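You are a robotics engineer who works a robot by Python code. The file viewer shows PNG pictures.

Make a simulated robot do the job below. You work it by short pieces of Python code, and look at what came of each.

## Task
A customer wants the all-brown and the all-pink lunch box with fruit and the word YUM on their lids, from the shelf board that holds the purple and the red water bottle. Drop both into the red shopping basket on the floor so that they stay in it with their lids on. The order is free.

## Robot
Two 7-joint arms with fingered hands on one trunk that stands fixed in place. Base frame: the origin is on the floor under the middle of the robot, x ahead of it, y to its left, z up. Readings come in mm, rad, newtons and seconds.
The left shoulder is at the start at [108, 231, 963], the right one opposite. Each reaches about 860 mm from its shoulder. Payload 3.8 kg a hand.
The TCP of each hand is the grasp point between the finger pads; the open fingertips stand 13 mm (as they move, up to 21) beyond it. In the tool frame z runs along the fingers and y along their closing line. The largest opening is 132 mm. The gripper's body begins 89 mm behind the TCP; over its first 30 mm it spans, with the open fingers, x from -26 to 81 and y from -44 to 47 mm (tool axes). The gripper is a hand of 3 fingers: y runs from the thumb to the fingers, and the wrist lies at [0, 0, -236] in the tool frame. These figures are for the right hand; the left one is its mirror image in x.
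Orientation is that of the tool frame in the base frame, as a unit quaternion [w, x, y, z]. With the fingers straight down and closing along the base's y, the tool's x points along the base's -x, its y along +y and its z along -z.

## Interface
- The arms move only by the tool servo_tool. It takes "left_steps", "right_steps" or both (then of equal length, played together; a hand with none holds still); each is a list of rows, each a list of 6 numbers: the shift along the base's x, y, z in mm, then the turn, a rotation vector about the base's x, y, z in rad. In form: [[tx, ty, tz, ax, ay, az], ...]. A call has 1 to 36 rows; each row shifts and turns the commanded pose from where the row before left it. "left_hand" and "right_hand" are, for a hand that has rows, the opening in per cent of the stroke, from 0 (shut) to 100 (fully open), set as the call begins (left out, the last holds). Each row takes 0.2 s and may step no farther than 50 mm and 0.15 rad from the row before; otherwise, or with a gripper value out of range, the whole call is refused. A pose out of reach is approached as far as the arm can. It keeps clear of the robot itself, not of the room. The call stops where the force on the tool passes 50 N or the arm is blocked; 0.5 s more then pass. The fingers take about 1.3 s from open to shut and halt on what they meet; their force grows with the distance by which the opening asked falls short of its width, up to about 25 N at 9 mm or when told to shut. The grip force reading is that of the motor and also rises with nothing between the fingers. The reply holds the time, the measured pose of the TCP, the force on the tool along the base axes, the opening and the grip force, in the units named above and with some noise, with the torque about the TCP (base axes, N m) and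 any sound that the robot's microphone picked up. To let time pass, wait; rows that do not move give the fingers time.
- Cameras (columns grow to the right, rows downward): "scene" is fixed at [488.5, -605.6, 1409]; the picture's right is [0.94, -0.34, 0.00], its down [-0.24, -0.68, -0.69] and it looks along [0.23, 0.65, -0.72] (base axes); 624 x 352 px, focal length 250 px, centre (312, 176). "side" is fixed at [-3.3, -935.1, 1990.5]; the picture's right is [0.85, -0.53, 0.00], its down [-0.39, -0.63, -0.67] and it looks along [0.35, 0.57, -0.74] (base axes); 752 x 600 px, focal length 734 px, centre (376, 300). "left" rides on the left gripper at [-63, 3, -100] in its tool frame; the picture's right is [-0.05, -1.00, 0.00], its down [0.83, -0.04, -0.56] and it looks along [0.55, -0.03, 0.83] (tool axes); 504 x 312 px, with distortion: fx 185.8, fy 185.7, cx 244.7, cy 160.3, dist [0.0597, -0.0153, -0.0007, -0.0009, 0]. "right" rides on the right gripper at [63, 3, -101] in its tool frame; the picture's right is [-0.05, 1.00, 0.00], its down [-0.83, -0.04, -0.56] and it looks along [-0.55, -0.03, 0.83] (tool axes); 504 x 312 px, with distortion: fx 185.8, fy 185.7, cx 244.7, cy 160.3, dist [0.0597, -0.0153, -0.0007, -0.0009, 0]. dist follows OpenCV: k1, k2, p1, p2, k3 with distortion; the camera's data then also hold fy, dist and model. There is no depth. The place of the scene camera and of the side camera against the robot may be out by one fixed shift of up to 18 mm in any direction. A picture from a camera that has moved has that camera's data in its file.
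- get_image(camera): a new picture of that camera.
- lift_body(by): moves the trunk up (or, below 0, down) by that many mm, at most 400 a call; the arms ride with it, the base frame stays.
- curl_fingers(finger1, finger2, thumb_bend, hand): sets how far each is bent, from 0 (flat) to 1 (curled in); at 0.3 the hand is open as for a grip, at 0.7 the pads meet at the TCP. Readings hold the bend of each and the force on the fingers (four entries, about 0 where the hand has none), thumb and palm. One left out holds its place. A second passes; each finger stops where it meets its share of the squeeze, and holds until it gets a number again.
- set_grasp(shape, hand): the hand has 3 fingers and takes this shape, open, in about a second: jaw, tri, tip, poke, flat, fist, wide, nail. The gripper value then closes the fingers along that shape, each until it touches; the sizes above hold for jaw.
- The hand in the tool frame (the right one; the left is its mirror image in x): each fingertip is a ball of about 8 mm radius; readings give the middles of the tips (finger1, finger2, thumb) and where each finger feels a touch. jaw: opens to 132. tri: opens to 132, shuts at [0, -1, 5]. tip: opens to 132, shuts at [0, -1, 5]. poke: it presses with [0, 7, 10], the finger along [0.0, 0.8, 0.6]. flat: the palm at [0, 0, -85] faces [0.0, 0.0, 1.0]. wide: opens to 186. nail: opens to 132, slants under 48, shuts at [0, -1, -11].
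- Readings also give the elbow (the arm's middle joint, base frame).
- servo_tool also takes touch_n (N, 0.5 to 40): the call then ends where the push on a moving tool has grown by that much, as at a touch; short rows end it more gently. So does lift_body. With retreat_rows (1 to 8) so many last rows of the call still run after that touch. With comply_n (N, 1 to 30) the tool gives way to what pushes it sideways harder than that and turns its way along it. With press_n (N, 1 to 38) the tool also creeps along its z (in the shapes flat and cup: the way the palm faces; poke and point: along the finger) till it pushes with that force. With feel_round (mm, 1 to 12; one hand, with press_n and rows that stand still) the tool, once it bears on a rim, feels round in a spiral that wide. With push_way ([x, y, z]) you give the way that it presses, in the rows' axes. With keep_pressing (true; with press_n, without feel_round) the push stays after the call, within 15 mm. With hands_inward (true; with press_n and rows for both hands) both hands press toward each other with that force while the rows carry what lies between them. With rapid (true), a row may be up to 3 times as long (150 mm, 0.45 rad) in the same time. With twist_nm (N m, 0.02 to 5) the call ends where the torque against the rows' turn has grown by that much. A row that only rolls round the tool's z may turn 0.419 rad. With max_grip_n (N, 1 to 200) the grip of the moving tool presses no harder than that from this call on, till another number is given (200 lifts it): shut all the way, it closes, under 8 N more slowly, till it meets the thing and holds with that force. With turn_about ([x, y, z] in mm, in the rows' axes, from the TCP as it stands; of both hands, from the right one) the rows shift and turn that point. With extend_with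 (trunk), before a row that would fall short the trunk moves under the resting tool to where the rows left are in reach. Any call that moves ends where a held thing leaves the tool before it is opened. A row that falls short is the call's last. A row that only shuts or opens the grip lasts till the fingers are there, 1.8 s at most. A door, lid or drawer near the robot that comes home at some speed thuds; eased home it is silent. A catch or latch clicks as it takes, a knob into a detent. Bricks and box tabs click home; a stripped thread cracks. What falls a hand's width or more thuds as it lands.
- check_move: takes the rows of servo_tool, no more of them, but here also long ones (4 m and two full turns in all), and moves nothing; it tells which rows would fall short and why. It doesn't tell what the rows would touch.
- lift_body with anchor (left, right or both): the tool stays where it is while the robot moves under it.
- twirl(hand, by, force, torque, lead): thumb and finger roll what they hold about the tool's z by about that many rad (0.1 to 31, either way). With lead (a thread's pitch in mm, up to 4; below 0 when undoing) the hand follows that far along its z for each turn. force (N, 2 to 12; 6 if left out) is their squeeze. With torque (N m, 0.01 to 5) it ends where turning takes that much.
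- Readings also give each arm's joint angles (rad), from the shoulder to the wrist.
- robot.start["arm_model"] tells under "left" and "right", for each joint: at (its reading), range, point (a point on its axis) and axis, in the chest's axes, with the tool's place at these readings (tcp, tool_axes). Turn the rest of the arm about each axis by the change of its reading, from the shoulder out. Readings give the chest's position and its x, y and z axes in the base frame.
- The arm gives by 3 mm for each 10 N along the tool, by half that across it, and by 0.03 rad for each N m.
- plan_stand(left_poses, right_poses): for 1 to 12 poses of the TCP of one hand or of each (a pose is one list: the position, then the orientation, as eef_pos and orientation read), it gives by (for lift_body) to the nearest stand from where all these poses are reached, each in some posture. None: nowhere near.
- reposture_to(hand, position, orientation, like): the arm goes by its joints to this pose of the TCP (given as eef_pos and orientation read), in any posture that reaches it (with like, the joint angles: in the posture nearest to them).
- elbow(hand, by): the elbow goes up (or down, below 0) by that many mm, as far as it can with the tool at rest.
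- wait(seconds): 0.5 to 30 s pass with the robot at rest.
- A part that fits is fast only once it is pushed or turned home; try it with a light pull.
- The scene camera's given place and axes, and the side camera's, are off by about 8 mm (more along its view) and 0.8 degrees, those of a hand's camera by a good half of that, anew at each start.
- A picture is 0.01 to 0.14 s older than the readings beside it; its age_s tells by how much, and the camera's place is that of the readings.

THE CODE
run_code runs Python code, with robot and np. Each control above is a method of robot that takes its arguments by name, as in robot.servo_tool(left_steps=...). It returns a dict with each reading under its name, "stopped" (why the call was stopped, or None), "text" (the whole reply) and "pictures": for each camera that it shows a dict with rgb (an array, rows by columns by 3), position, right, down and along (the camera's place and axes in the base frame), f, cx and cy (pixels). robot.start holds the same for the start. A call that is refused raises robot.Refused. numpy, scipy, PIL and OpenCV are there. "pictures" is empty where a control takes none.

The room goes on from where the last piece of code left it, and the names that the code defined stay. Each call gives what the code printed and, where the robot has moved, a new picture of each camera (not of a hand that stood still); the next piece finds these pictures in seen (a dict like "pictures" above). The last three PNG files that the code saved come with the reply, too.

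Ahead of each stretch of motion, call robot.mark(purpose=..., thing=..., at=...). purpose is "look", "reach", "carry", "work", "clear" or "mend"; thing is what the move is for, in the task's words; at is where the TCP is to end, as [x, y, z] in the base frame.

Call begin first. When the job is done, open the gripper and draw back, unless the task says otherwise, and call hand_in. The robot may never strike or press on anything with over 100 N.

Request:
begin()

```text
The code runs in /workdir/runs/start0.
time: 0.0
left_eef_pos: [507.5, 286.6, 1047.9]
left_orientation: [0.0, 0.0, 1.0, 0.0]
left_contact_force: [-0.4, 0.5, 0.6]
left_moment: [-0.01, 0.02, -0.03]
left_opening: 131.9
left_grasp_force: 0.0
left_shape: jaw
left_bend: [0.3, 0.3, 0.3]
left_finger forces: [0.0, 0.0, 0.0, 0.1, 0.0, 0.0]
left_fingertips: [[-11.6, 73.1, 4.2], [12.2, 74.0, 4.4], [0.1, -74.7, 4.7]]
left_joint angles: [2.957, 1.353, -1.726, 1.382, -1.038, 2.011, -0.892]
left_elbow: [291.0, 431.3, 1145.0]
right_eef_pos: [445.5, -176.7, 976.3]
right_orientation: [0.001, 0.0, 1.0, 0.0]
right_contact_force: [0.3, -0.9, 0.0]
right_moment: [-0.02, -0.02, 0.01]
right_opening: 131.6
right_grasp_force: 0.0
right_shape: jaw
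right_bend: [0.3, 0.3, 0.3]
right_finger forces: [0.1, 0.0, 0.0, 0.0, 0.0, 0.0]
right_fingertips: [[11.6, 74.3, 5.0], [-12.1, 73.8, 5.1], [0.0, -74.5, 4.4]]
right_joint angles: [2.443, 1.265, -1.025, 1.834, 2.084, -2.011, -0.284]
right_elbow: [346.7, -422.5, 1073.0]
trunk travel left (down, up): [-239.0, 242.0]
chest position: [65.6, -0.6, 946.1]
chest axes: [[0.8098, -0.0002, -0.5867], [0.0002, 1.0, 0.0], [0.5867, -0.0001, 0.8098]]
at 0 s; pictures: scene, right, left, side
```

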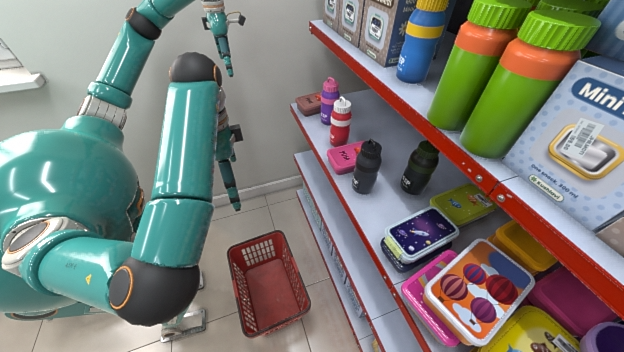

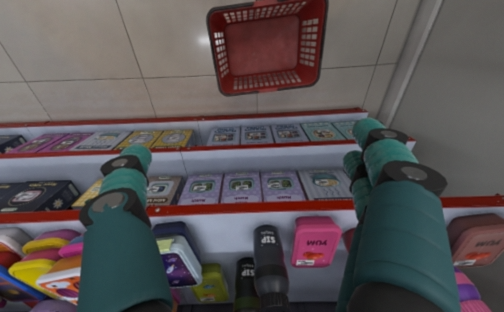

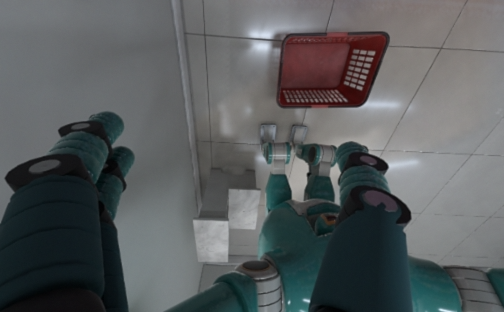

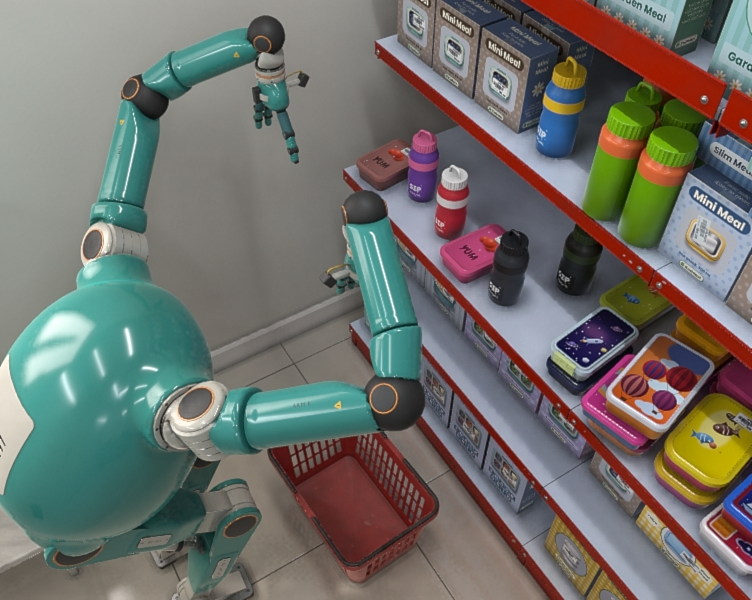

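```python
from PIL import Image
import cv2, json
P=robot.start['pictures']
for k,v in P.items():
    print(k,{a:(b if a!='rgb' else b.shape) for a,b in v.items()})
print([k for k in robot.start])
print(robot.start['arm_model'])
def crop(pic,box,s,name,grid=None):
    im=Image.fromarray(pic['rgb']).crop(box); im=im.resize((int(im.width*s),int(im.height*s)),Image.BICUBIC)
    if grid:
        from PIL import ImageDraw
        d=ImageDraw.Draw(im)
        for x in range((box[0]//grid+1)*grid,box[2],grid):
            X=(x-box[0]+.5)*s; d.line([(X,0),(X,8)],fill='yellow'); d.text((X+2,8),str(x),fill='yellow')
        for y in range((box[1]//grid+1)*grid,box[3],grid):
            Y=(y-box[1]+.5)*s; d.line([(0,Y),(8,Y)],fill='yellow'); d.text((10,Y-4),str(y),fill='yellow')
    im.save(name)
crop(P['side'],(335,110,555,320),5,'a.png',10)
crop(P['scene'],(280,65,400,205),8,'b.png',10)
crop(P['right'],(230,180,504,312),4,'c.png',10)
```

```text
scene {'position': array([ 488.5, -605.6, 1409. ]), 'right': array([ 0.9414, -0.3373,  0.    ]), 'down': array([-0.2439, -0.6808, -0.6906]), 'along': array([ 0.2329,  0.6502, -0.7232]), 'f': 250.1, 'cx': 312.0, 'cy': 176.0, 'age_s': 0.033, 'rgb': (352, 624, 3)}
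right {'position': array([ 381.7, -173.9, 1075.1]), 'right': array([ 5.250e-02,  9.986e-01, -1.000e-04]), 'down': array([ 0.8295, -0.0436,  0.5568]), 'along': array([ 0.556 , -0.0293, -0.8306]), 'f': 185.8, 'cx': 244.7, 'cy': 160.3, 'fy': 185.7, 'dist': array([ 0.0597, -0.0153, -0.0007, -0.0009,  0.    ]), 'model': 'radial', 'age_s': 0.046, 'rgb': (312, 504, 3)}
left {'position': array([ 571.2,  288.3, 1146.7]), 'right': array([ 5.370e-02, -9.985e-01, -8.000e-04]), 'down': array([-0.8296, -0.0451,  0.5565]), 'along': array([-0.5558, -0.0292, -0.8308]), 'f': 185.8, 'cx': 244.7, 'cy': 160.3, 'fy': 185.7, 'dist': array([ 0.0597, -0.0153, -0.0007, -0.0009,  0.    ]), 'model': 'radial', 'age_s': 0.019, 'rgb': (312, 504, 3)}
side {'position': array([  -3.3, -935.1, 1990.5]), 'right': array([ 0.8483, -0.5296,  0.    ]), 'down': array([-0.3944, -0.6317, -0.6674]), 'along': array([ 0.3534,  0.5661, -0.7447]), 'f': 733.5, 'cx': 376.0, 'cy': 300.0, 'age_s': 0.043, 'rgb': (600, 752, 3)}
['stopped', 'text', 'time', 'left_eef_pos', 'left_orientation', 'left_contact_force', 'left_moment', 'left_opening', 'left_grasp_force', 'left_shape', 'left_bend', 'left_finger forces', 'left_fingertips', 'left_joint angles', 'left_elbow', 'right_eef_pos', 'right_orientation', 'right_contact_force', 'right_moment', 'right_opening', 'right_grasp_force', 'right_shape', 'right_bend', 'right_finger forces', 'right_fingertips', 'right_joint angles', 'right_elbow', 'trunk travel left (down, up)', 'chest position', 'chest axes', 'pictures', 'arm_model']
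{'left': {'at': [2.95589, 1.35333, -1.72526, 1.383, -1.03777, 2.00992, -0.89186], 'range': [[-1.15192, 2.96706], [-0.40143, 2.56563], [-2.56563, 2.56563], [0.03491, 2.51327], [-2.86234, 2.86234], [-2.00713, 2.00713], [-3.00197, 3.00197]], 'point': [[20.0, 173.9, 0.0], [23.8, 231.0, 38.6], [32.6, 297.4, 108.4], [62.4, 431.4, 290.0], [93.9, 401.2, 379.6], [158.9, 286.3, 533.1], [191.2, 286.3, 488.5]], 'axis': [[0.0, -0.9553, -0.2955], [-0.9828, -0.0545, 0.1763], [-0.0913, -0.6865, -0.7214], [0.9464, 0.1655, -0.2773], [-0.3213, 0.5674, -0.7581], [0.5083, 0.7788, 0.3675], [-0.5865, 0.0007, 0.8099]], 'slides': [False, False, False, False, False, False, False], 'tcp': [297.6, 286.2, 341.6], 'tool_axes': [[-0.8099, -0.0009, -0.5865], [-0.0003, 1.0, -0.0011], [0.5865, -0.0007, -0.8099]]}, 'right': {'at': [2.44276, 1.26467, -1.02398, 1.83469, 2.0834, -2.0101, -0.28501], 'range': [[-1.15192, 2.96706], [-0.40143, 2.56563], [-2.56563, 2.56563], [0.03491, 2.51327], [-2.86234, 2.86234], [-2.00713, 2.00713], [-3.00197, 3.00197]], 'point': [[20.0, -173.9, 0.0], [33.1, -232.3, 34.4], [68.6, -295.7, 98.2], [152.9, -422.5, 267.4], [159.6, -352.9, 338.6], [150.7, -177.1, 438.4], [183.0, -177.1, 393.9]], 'axis': [[0.0, -0.9553, 0.2955], [0.7656, -0.1901, -0.6146], [0.3665, -0.6562, 0.6596], [-0.9289, -0.2173, 0.2999], [-0.044, 0.8687, 0.4934], [0.7761, -0.2813, 0.5645], [0.5881, -0.0004, -0.8088]], 'slides': [False, False, False, False, False, False, False], 'tcp': [289.7, -177.2, 247.3], 'tool_axes': [[-0.8088, 0.0001, -0.5881], [0.0003, 1.0, -0.0003], [0.5881, -0.0004, -0.8088]]}}
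at 0 s; pictures: a.png, b.png, c.png
```

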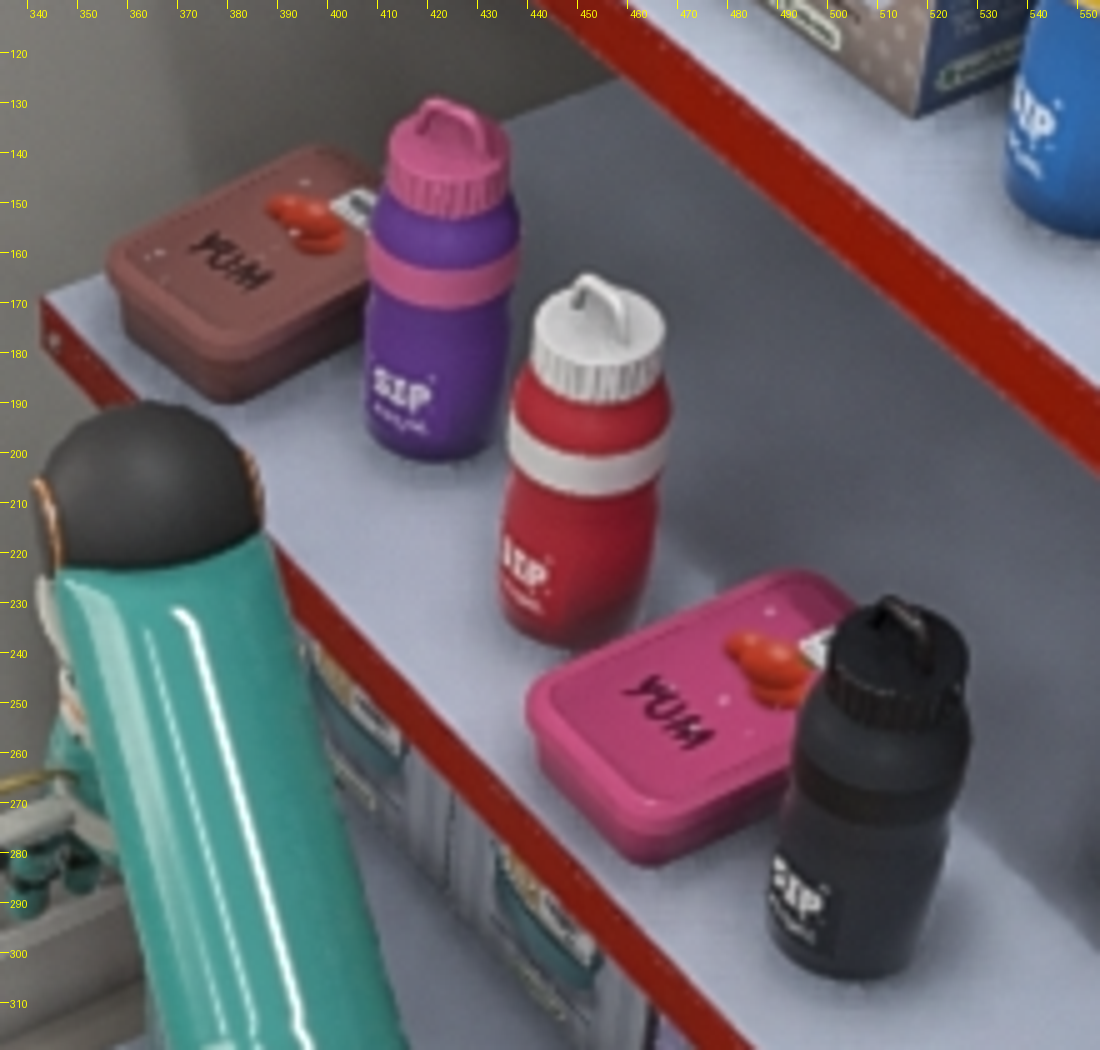

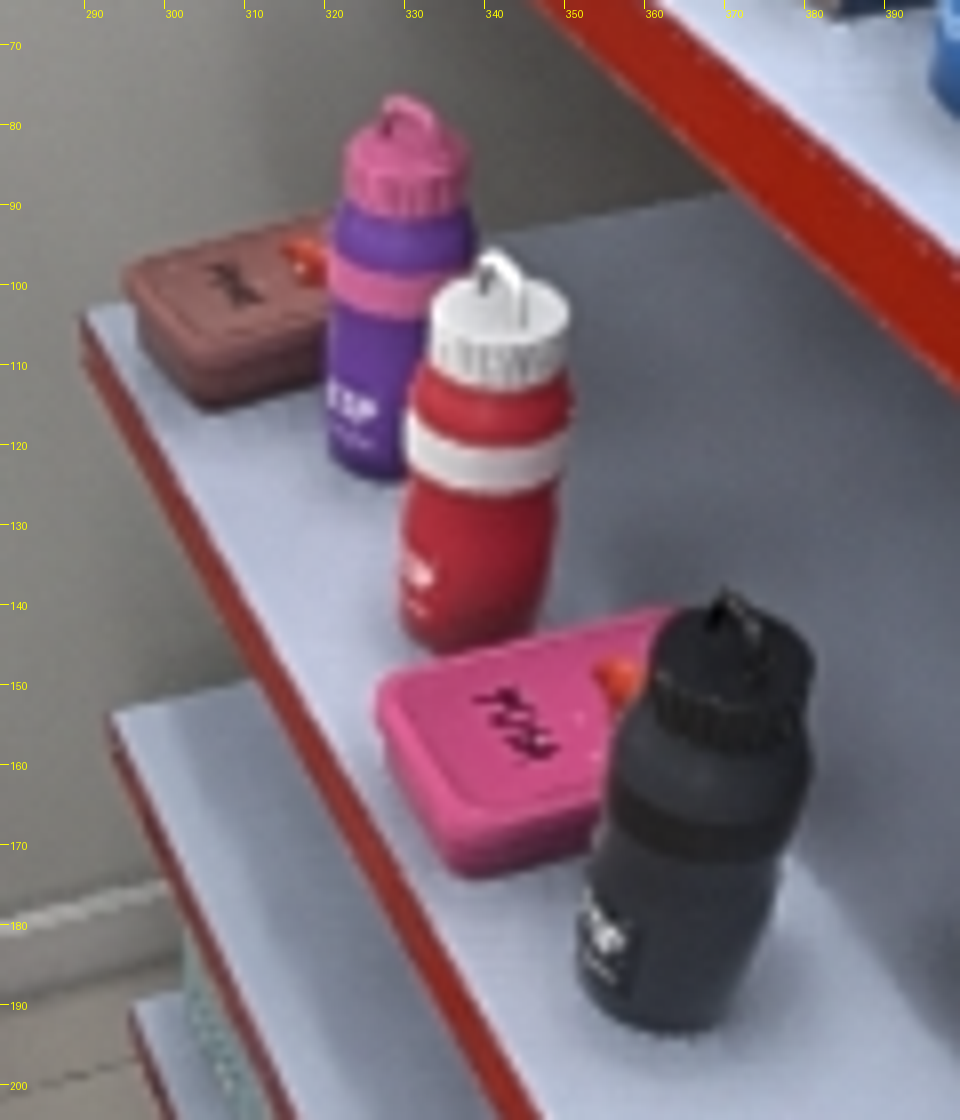

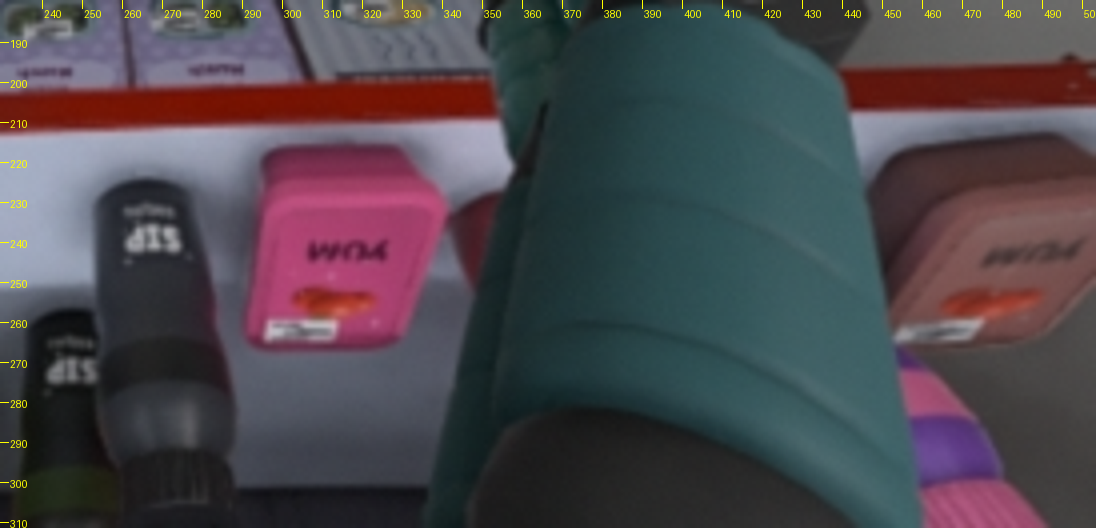

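```python
from scipy.spatial.transform import Rotation as Rot
np.set_printoptions(precision=1,suppress=True,linewidth=150)
def Kof(p): return np.array([[p['f'],0,p['cx']],[0,p.get('fy',p['f']),p['cy']],[0,0,1.]])
def Rof(p): return np.array([p['right'],p['down'],p['along']])
def ray(p,u,v):
    d=p.get('dist',np.zeros(5))
    x=cv2.undistortPointsIter(np.array([[[u,v]]],float),Kof(p),np.array(d,float),None,None,(3,100,1e-9))[0,0]
    r=Rof(p).T@np.array([x[0],x[1],1]); return np.array(p['position'],float),r/np.linalg.norm(r)
def proj(p,X):
    X=np.atleast_2d(np.array(X,float)); c=(X-p['position'])@Rof(p).T
    uv,_=cv2.projectPoints(c,np.zeros(3),np.zeros(3),Kof(p),np.array(p.get('dist',np.zeros(5)),float))
    return uv[:,0]
def tri(obs):
    A=np.zeros((3,3));b=np.zeros(3)
    for p,u,v in obs:
        o,r=ray(p,u,v);M=np.eye(3)-np.outer(r,r);A+=M;b+=M@o
    X=np.linalg.solve(A,b)
    return X,[ (proj(p,X)[0]-[u,v]).round(1).tolist() for p,u,v in obs]
def onz(p,u,v,z):
    o,r=ray(p,u,v); return o+r*(z-o[2])/r[2]
def onx(p,u,v,x):
    o,r=ray(p,u,v); return o+r*(x-o[0])/r[0]
S,C,R_,L_=P['side'],P['scene'],P['right'],P['left']
print('pink YUM',tri([(S,468.5,252),(C,344,155),(R_,316,242)]))
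print('pink fruit',tri([(S,488,243),(R_,313,255)]))
print('brown YUM',tri([(S,381,161.5),(C,309,100),(R_,488,242.5)]))
print('brown fruit',tri([(S,396,154.3),(R_,477.5,255)]))
print('shelf corner',tri([(S,343,169),(C,289.5,103.5)]))
print('purple top',tri([(S,423,130),(C,330,76.5)]))
print('red top',tri([(S,453,165),(C,341.5,96)]))
print('black top',tri([(S,514,230),(C,371,139)]))
print('black SIP',tri([(S,494,290),(C,355,181),(R_,267.5,239)]))
print('upper shelf corner',tri([(S,376,41),(C,310,22)]))
crop(S,(250,410,460,600),5,'a.png',10)
crop(C,(215,220,325,345),8,'b.png',10)
crop(R_,(195,0,340,110),7,'c.png',10)
```

```text
pink YUM (array([821.1, -16.3, 804.8]), [[-0.4, -1.4], [-0.1, 2.9], [2.2, 2.6]])
pink fruit (array([879.3, -17.6, 798.7]), [[0.1, 0.5], [0.5, 0.4]])
brown YUM (array([826.2, 373.7, 810.2]), [[-1.0, -1.9], [0.3, 2.9], [4.1, 3.2]])
brown fruit (array([880.2, 381.1, 801.2]), [[-0.2, -0.1], [-0.3, 0.0]])
shelf corner (array([737.8, 409.4, 799.3]), [[1.0, -2.1], [-0.7, 1.1]])
purple top (array([846.6, 213.3, 995.7]), [[1.9, -2.0], [-1.4, 1.2]])
red top (array([829.7,  73.1, 993.8]), [[1.8, -2.0], [-1.4, 1.3]])
black top (array([ 809.1, -161.7,  994.5]), [[1.8, -2.2], [-1.6, 1.5]])
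black SIP (array([ 802.7, -138.1,  801.6]), [[0.4, -2.6], [-0.7, 2.5], [0.8, 0.9]])
upper shelf corner (array([ 841.4,  412. , 1123.8]), [[1.3, -1.3], [-0.9, 0.8]])
at 0 s; pictures: a.png, b.png, c.png
```

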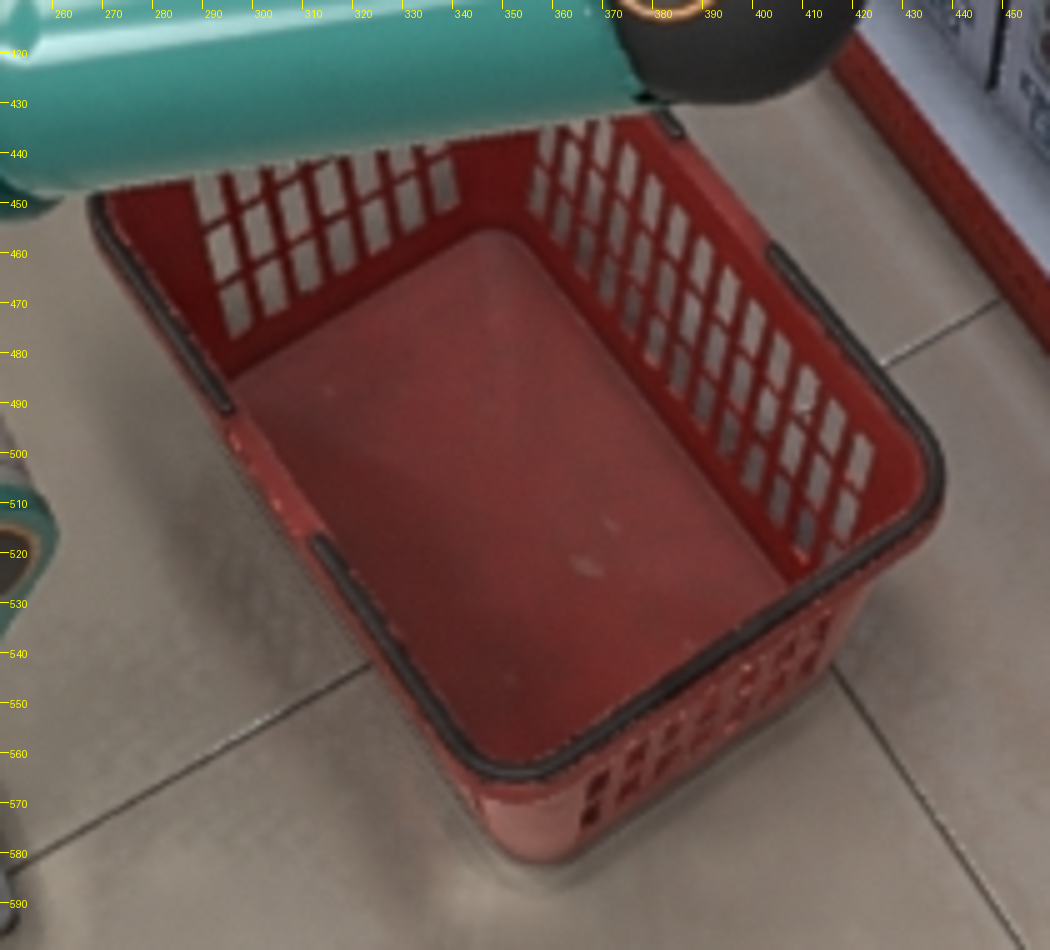

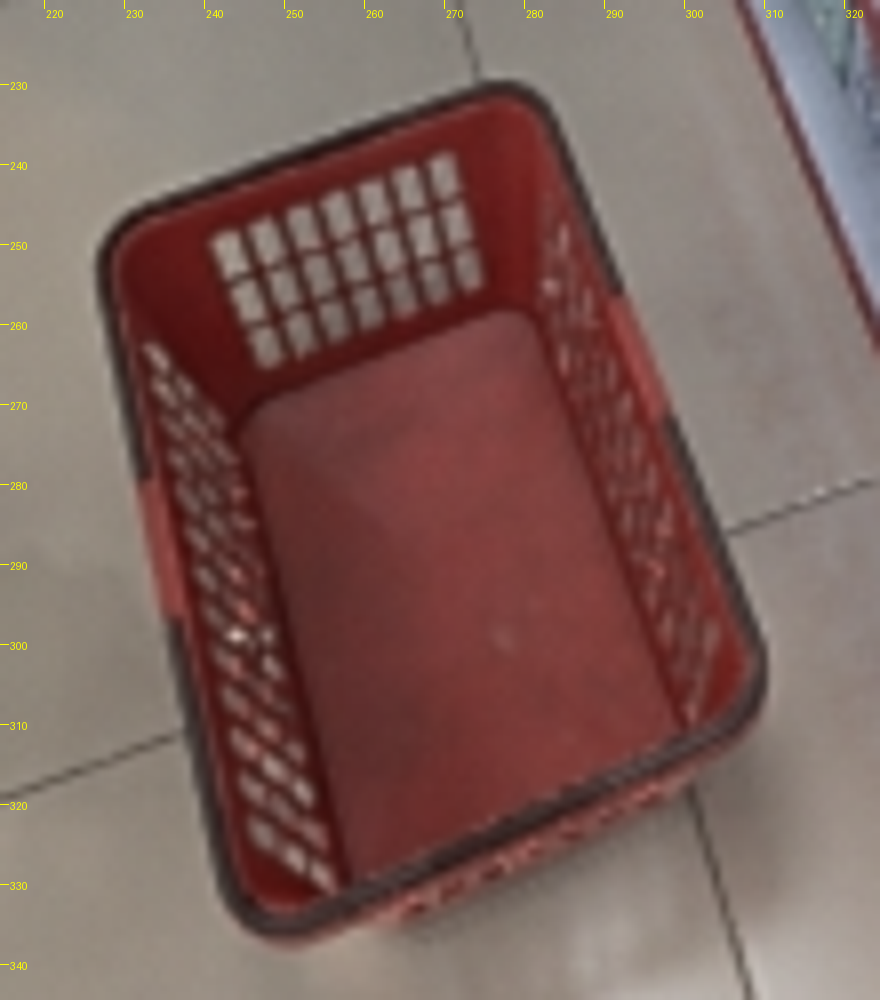

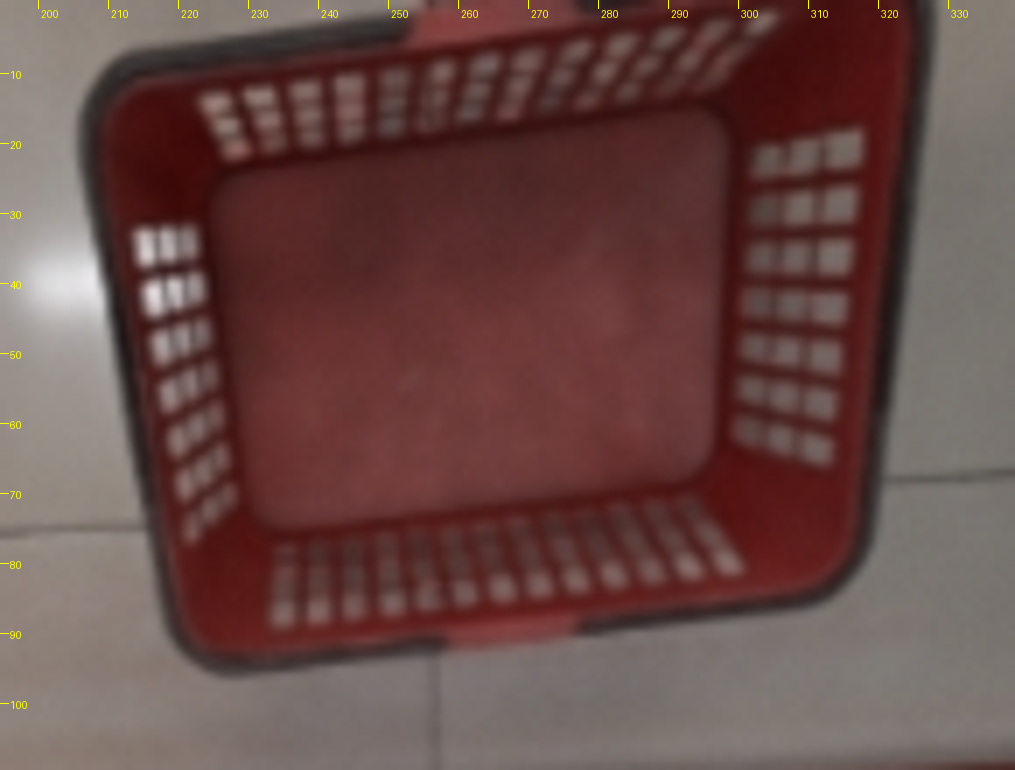

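```python
crop(L_,(265,20,400,120),7,'a.png',10)
crop(R_,(0,0,504,312),2.5,'b.png',20)
crop(L_,(150,0,504,312),3,'c.png',20)
```

```text
at 0 s; pictures: a.png, b.png, c.png
```

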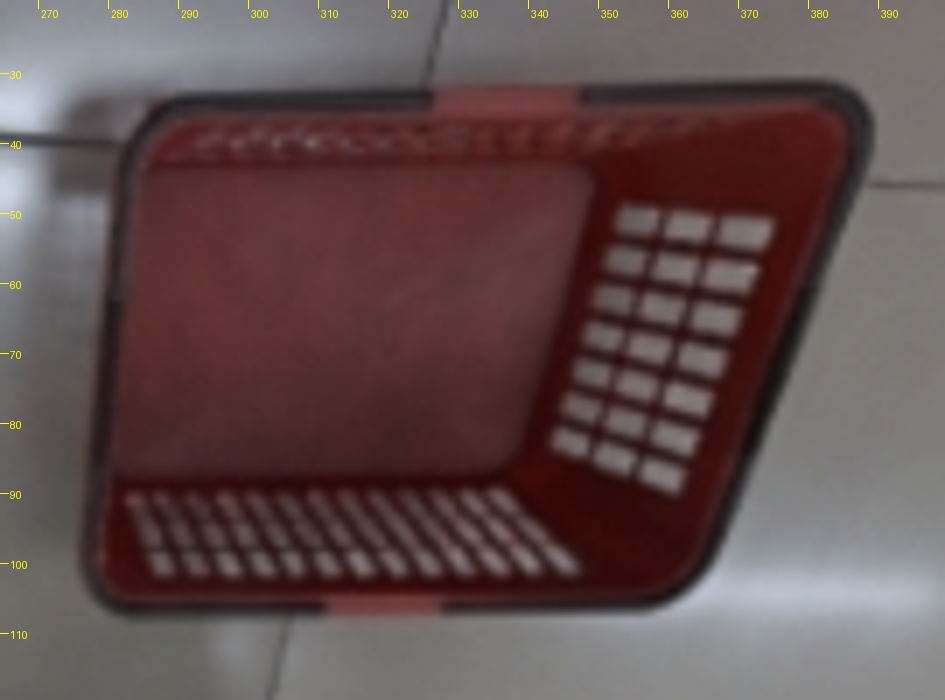

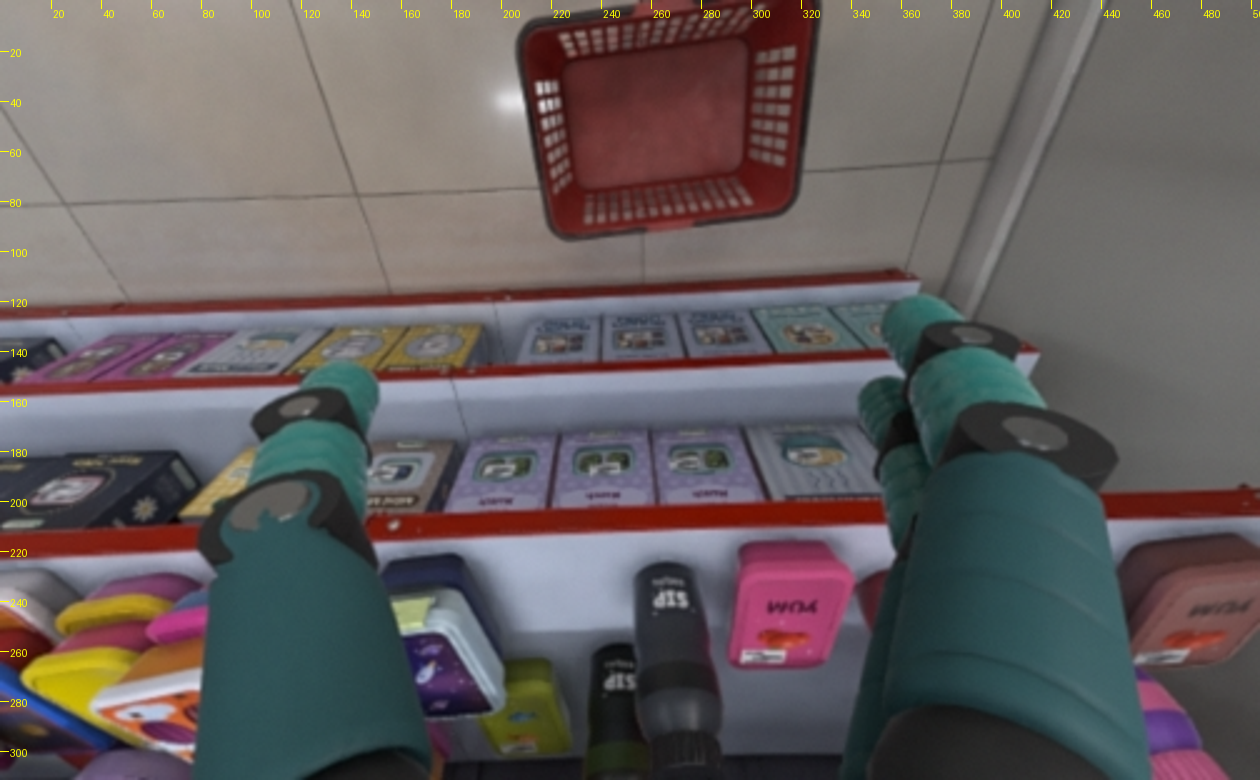

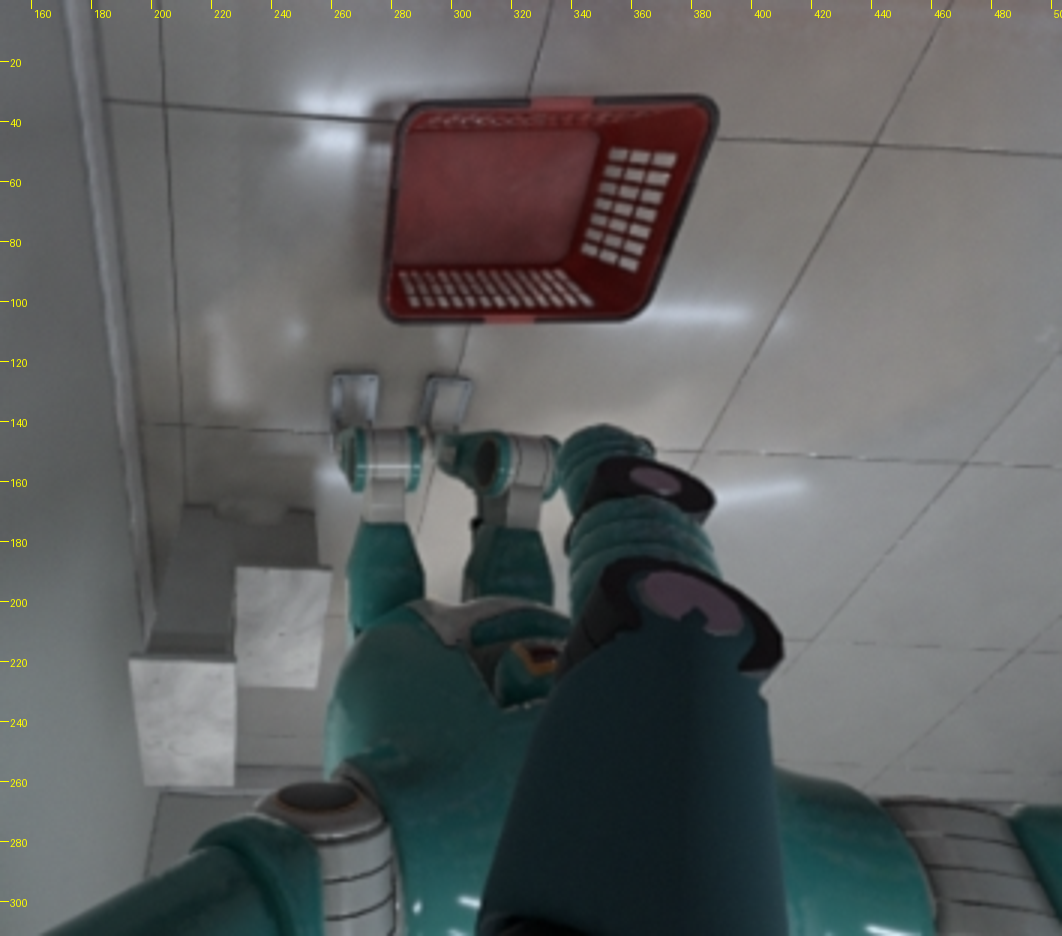

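```python
def Rq(q): return Rot.from_quat([q[1],q[2],q[3],q[0]]).as_matrix()
st=robot.start
for h in ['left','right']:
    tp=np.array(st[h+'_fingertips'])@Rq(st[h+'_orientation']).T+st[h+'_eef_pos']
    print(h,tp,proj(S,tp),proj(C,tp))
crop(S,(235,60,335,175),8,'a.png',10)
crop(C,(195,10,315,230),5,'b.png',10)
crop(S,(230,290,430,420),5,'c.png',10)
```

```text
left [[ 519.1  359.7 1043.7]
 [ 495.3  360.6 1043.5]
 [ 507.4  211.9 1043.2]] [[266.3 122.8]
 [256.4 126. ]
 [292.8 159.7]] [[229.4  61.3]
 [222.6  62.1]
 [231.4  79.6]]
right [[ 433.9 -102.4  971.3]
 [ 457.6 -102.9  971.2]
 [ 445.5 -251.2  971.9]] [[338.9 290.3]
 [349.8 285.7]
 [386.4 339.8]] [[224.4 165.3]
 [233.9 163.3]
 [237.4 209.1]]
at 0 s; pictures: a.png, b.png, c.png
```

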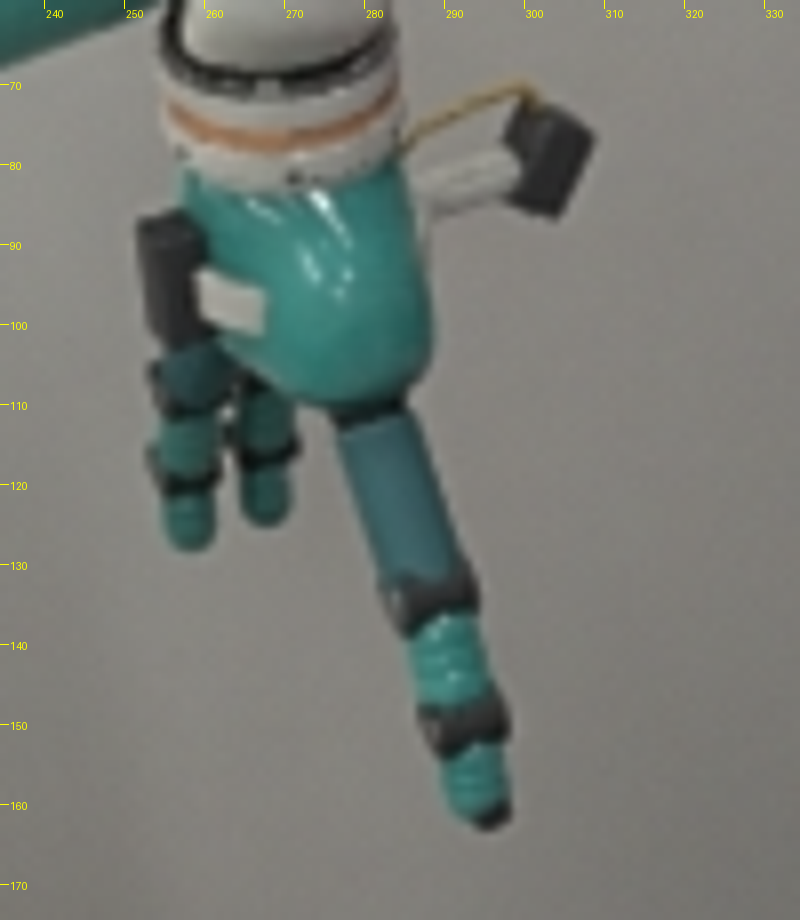

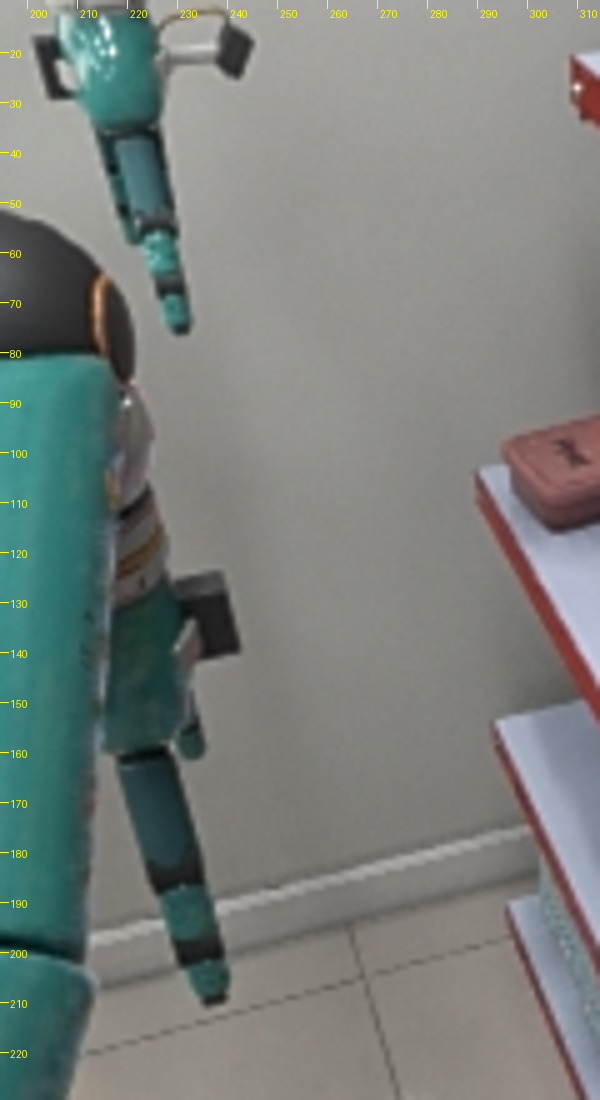

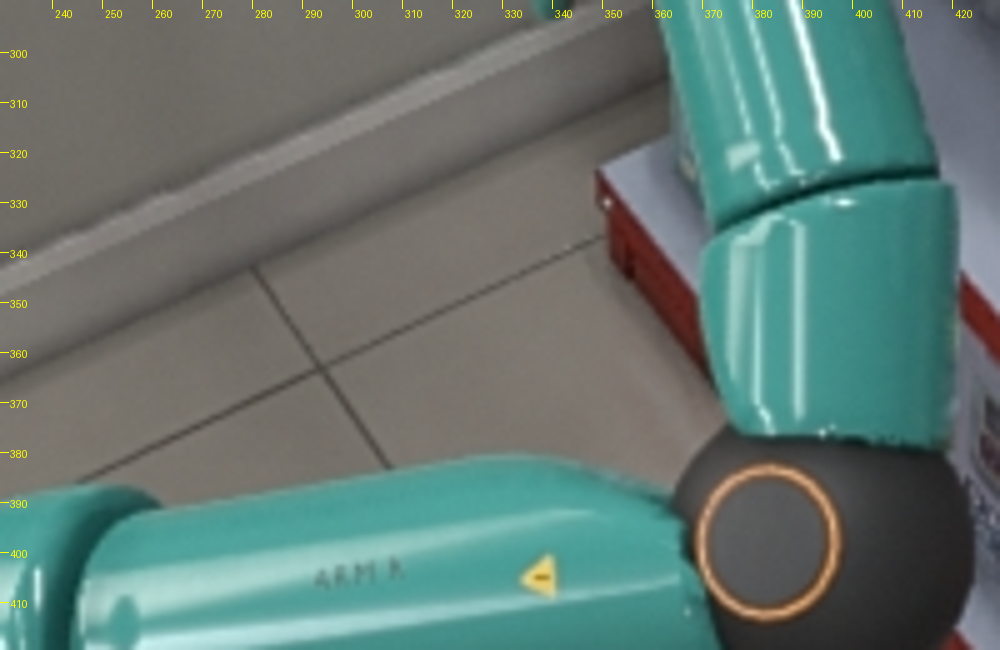

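```python
from scipy.optimize import least_squares
cams={'S':S,'C':C,'R':R_,'L':L_}
pts={
'h1':dict(S=(385.7,436.5),C=(292,256.3),R=(277,89.2),L=(326.5,34)),
'h2':dict(S=(403.8,458.5),C=(298,271.5),R=(257.7,91.3),L=(347.3,33.2)),
'h3':dict(S=(295.8,492),C=(232.8,279.5),L=(311,106.0)),
'h4':dict(S=(312.5,516.8),C=(236.3,296.5),R=(252.7,3.5),L=(327.5,106)),
't1':dict(S=(294,363.3),C=(267.3,204.8),R=(375.8,63.8),L=(203.8,34.8)),
't2':dict(R=(141.7,76.5),L=(441,47.7)),
'pY':dict(S=(468.3,251.8),C=(343.8,154.7),R=(316,242)),
'pF':dict(S=(488,243),R=(313,255)),
'bY':dict(S=(380.8,161.3),C=(308.8,99.8),R=(488,242.5)),
'bF':dict(S=(396,154.3),R=(477.5,255)),
'sc':dict(S=(342.7,169),C=(289.5,103.3)),
'pt':dict(S=(423,130),C=(330,76.5)),
'rt':dict(S=(453,165),C=(341.5,96)),
'bt':dict(S=(514,230),C=(371,139)),
'bS':dict(S=(494,290),C=(355,181),R=(267.5,239)),
'uc':dict(S=(375.5,40.5),C=(308.7,20.5)),
'lc':dict(S=(348.7,323.8),C=(295.8,190),R=(367,111.5)),
'mc':dict(C=(293.3,153.8),R=(415.3,140.7)),
}
known=[('S',[519.1,359.7,1043.7],(267.6,122.0)),('S',[495.3,360.6,1043.5],(258,125.3)),('S',[507.4,211.9,1043.2],(294.5,159.2)),
('C',[507.4,211.9,1043.2],(230,74)),('C',[445.5,-251.2,971.9],(237,207)),('C',[457.6,-102.9,971.2],(232.8,158.8)),('S',[433.9,-102.4,971.3],(340.3,290))]
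def adj(p,d):
    q=dict(p); q['position']=np.array(p['position'])+d[:3]; M=Rot.from_rotvec(d[3:]).as_matrix()
    for k in ['right','down','along']: q[k]=M@np.array(p[k])
    return q
names=list(pts)
X0=np.array([tri([(cams[c],*uv) for c,uv in pts[n].items()])[0] for n in names])
def res(x):
    cs={c:adj(cams[c],x[6*i:6*i+6]) for i,c in enumerate(cams)}
    r=[]
    for i,c in enumerate(cams):
        sp,sr=(12,0.012) if c in 'SC' else (3,0.006)
        r+=list(x[6*i:6*i+3]/sp)+list(x[6*i+3:6*i+6]/sr)
    X=x[24:].reshape(-1,3)
    for n,Xi in zip(names,X):
        for c,uv in pts[n].items(): r+=list((proj(cs[c],Xi)[0]-uv)/0.6)
        if n in('t1','t2'): r.append(Xi[2]/1.)
    for c,Xi,uv in known: r+=list((proj(cs[c],Xi)[0]-uv)/0.8)
    return np.array(r)
o=least_squares(res,np.r_[np.zeros(24),X0.ravel()],loss='soft_l1',x_scale='jac')
print(o.cost)
cs={c:adj(cams[c],o.x[6*i:6*i+6]) for i,c in enumerate(cams)}
for i,c in enumerate(cams): print(c,o.x[6*i:6*i+3],np.degrees(o.x[6*i+3:6*i+6]))
for n,Xi in zip(names,o.x[24:].reshape(-1,3)): print(n,Xi,[(proj(cs[c],Xi)[0]-uv).round(1).tolist() for c,uv in pts[n].items()])
camd={c:o.x[6*i:6*i+6] for i,c in enumerate(cams)}
```

```text
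10.781291561870113
S [-0.5  1.1 -4.9] [ 0.1 -0.1  0.1]
C [ -2.2  10.7 -17.6] [-0.3  0.1 -0.2]
R [-0.8  1.2  1.8] [0.2 0.  0.1]
L [ 0.6 -2.2 -0.7] [-0.2 -0.  -0. ]
h1 [582.9 -40.9 236.1] [[0.0, 0.2], [-0.2, -0.4], [0.0, -0.0], [0.1, -0.2]]
h2 [ 588.1 -122.9  234.1] [[-0.2, 0.2], [-0.1, -0.1], [0.2, 0.2], [0.2, -0.1]]
h3 [296.8 -56.1 232.7] [[0.1, 0.1], [0.1, -0.1], [-0.1, 0.2]]
h4 [ 301.5 -137.5  230.1] [[-0.0, -0.2], [0.4, 0.4], [0.1, -0.4], [0.1, -0.2]]
t1 [551.6 486.3  -0.1] [[-0.3, -0.4], [0.0, 0.1], [-0.1, 0.2], [0.3, 0.1]]
t2 [ 546.8 -720.4    0. ] [[-0.4, 0.5], [-0.4, 0.1]]
pY [815.3 -17.7 804.2] [[-0.1, 0.4], [0.2, 0.4], [0.4, 0.4]]
pF [873.6 -16.9 802.8] [[0.1, 0.2], [0.2, 0.1]]
bY [822.3 372.3 807. ] [[-0.1, 0.0], [0.1, -0.0], [-0.0, 0.0]]
bF [870.  374.1 809.8] [[-0.2, -0.1], [-0.2, 0.1]]
sc [750.7 449.  760.9] [[0.0, -0.1], [-0.1, 0.1]]
pt [865.9 253.4 959. ] [[0.1, -0.1], [-0.3, 0.2]]
rt [847.9 107.3 958.3] [[0.0, -0.0], [-0.1, 0.1]]
bt [ 825.9 -136.2  960.5] [[-0.0, 0.0], [0.1, -0.1]]
bS [ 796.8 -138.6  802. ] [[0.2, -1.3], [-0.2, -0.1], [-0.5, -0.8]]
uc [ 852.8  448.2 1100.3] [[-0.2, 0.2], [0.4, -0.2]]
lc [748.8 444.9 123.5] [[0.5, -0.0], [-0.2, 0.2], [0.4, -0.3]]
mc [750.9 445.3 444.2] [[0.0, -0.1], [-0.0, -0.0]]
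at 0 s; pictures: none, as the robot has not moved
```

```python
from PIL import ImageDraw
def rrect(cx,cy,L,W,r,yaw,z,n=6):
    P_=[]
    for sx,sy,a0 in[(1,1,0),(-1,1,90),(-1,-1,180),(1,-1,270)]:
        for a in np.radians(np.linspace(a0,a0+90,n)):
            P_.append([sx*(L/2-r)+r*np.cos(a),sy*(W/2-r)+r*np.sin(a)])
    P_=np.array(P_+[P_[0]]); c,s=np.cos(yaw),np.sin(yaw)
    return np.c_[cx+c*P_[:,0]-s*P_[:,1],cy+s*P_[:,0]+c*P_[:,1],np.full(len(P_),z)]
def ortho(p,z,xr,yr,s=3):
    xs=np.arange(xr[1],xr[0],-1/s); ys=np.arange(yr[1],yr[0],-1/s)
    Y,X=np.meshgrid(ys,xs); G=np.c_[X.ravel(),Y.ravel(),np.full(X.size,z)]
    c=(G-p['position'])@Rof(p).T; x=c[:,0]/c[:,2]; y=c[:,1]/c[:,2]
    d=p.get('dist',np.zeros(5)); r2=x*x+y*y; k=1+d[0]*r2+d[1]*r2*r2
    xd=x*k+2*d[2]*x*y+d[3]*(r2+2*x*x); yd=y*k+d[2]*(r2+2*y*y)+2*d[3]*x*y
    u=(xd*p['f']+p['cx']).reshape(X.shape).astype('f4'); v=(yd*p.get('fy',p['f'])+p['cy']).reshape(X.shape).astype('f4')
    im=Image.fromarray(cv2.remap(p['rgb'],u,v,cv2.INTER_CUBIC)); dr=ImageDraw.Draw(im)
    for xx in range(int(np.ceil(xr[0]/20))*20,xr[1],20):
        dr.text((2,(xr[1]-xx)*s-5),str(xx),fill='yellow')
        for yy in range(int(np.ceil(yr[0]/20))*20,yr[1],20):
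            a,b=(yr[1]-yy)*s,(xr[1]-xx)*s; dr.ellipse([a-1,b-1,a+1,b+1],fill='yellow')
    for yy in range(int(np.ceil(yr[0]/20))*20,yr[1],20): dr.text(((yr[1]-yy)*s-8,2),str(yy),fill='yellow')
    return im
def hcat(ims,name):
    W=sum(i.width for i in ims);H=max(i.height for i in ims);o=Image.new('RGB',(W,H));x=0
    for i in ims:o.paste(i,(x,0));x+=i.width
    o.save(name)
hcat([ortho(cs[c],805,(730,970),(-110,70),2.6) for c in 'SCR'],'a.png')
hcat([ortho(cs[c],806,(730,970),(280,460),2.6) for c in 'SCR'],'b.png')
hcat([ortho(cs[c],761,(730,1050),(-240,460),1.6) for c in 'S'],'c.png')
```

```text
at 0 s; pictures: a.png, b.png, c.png
```

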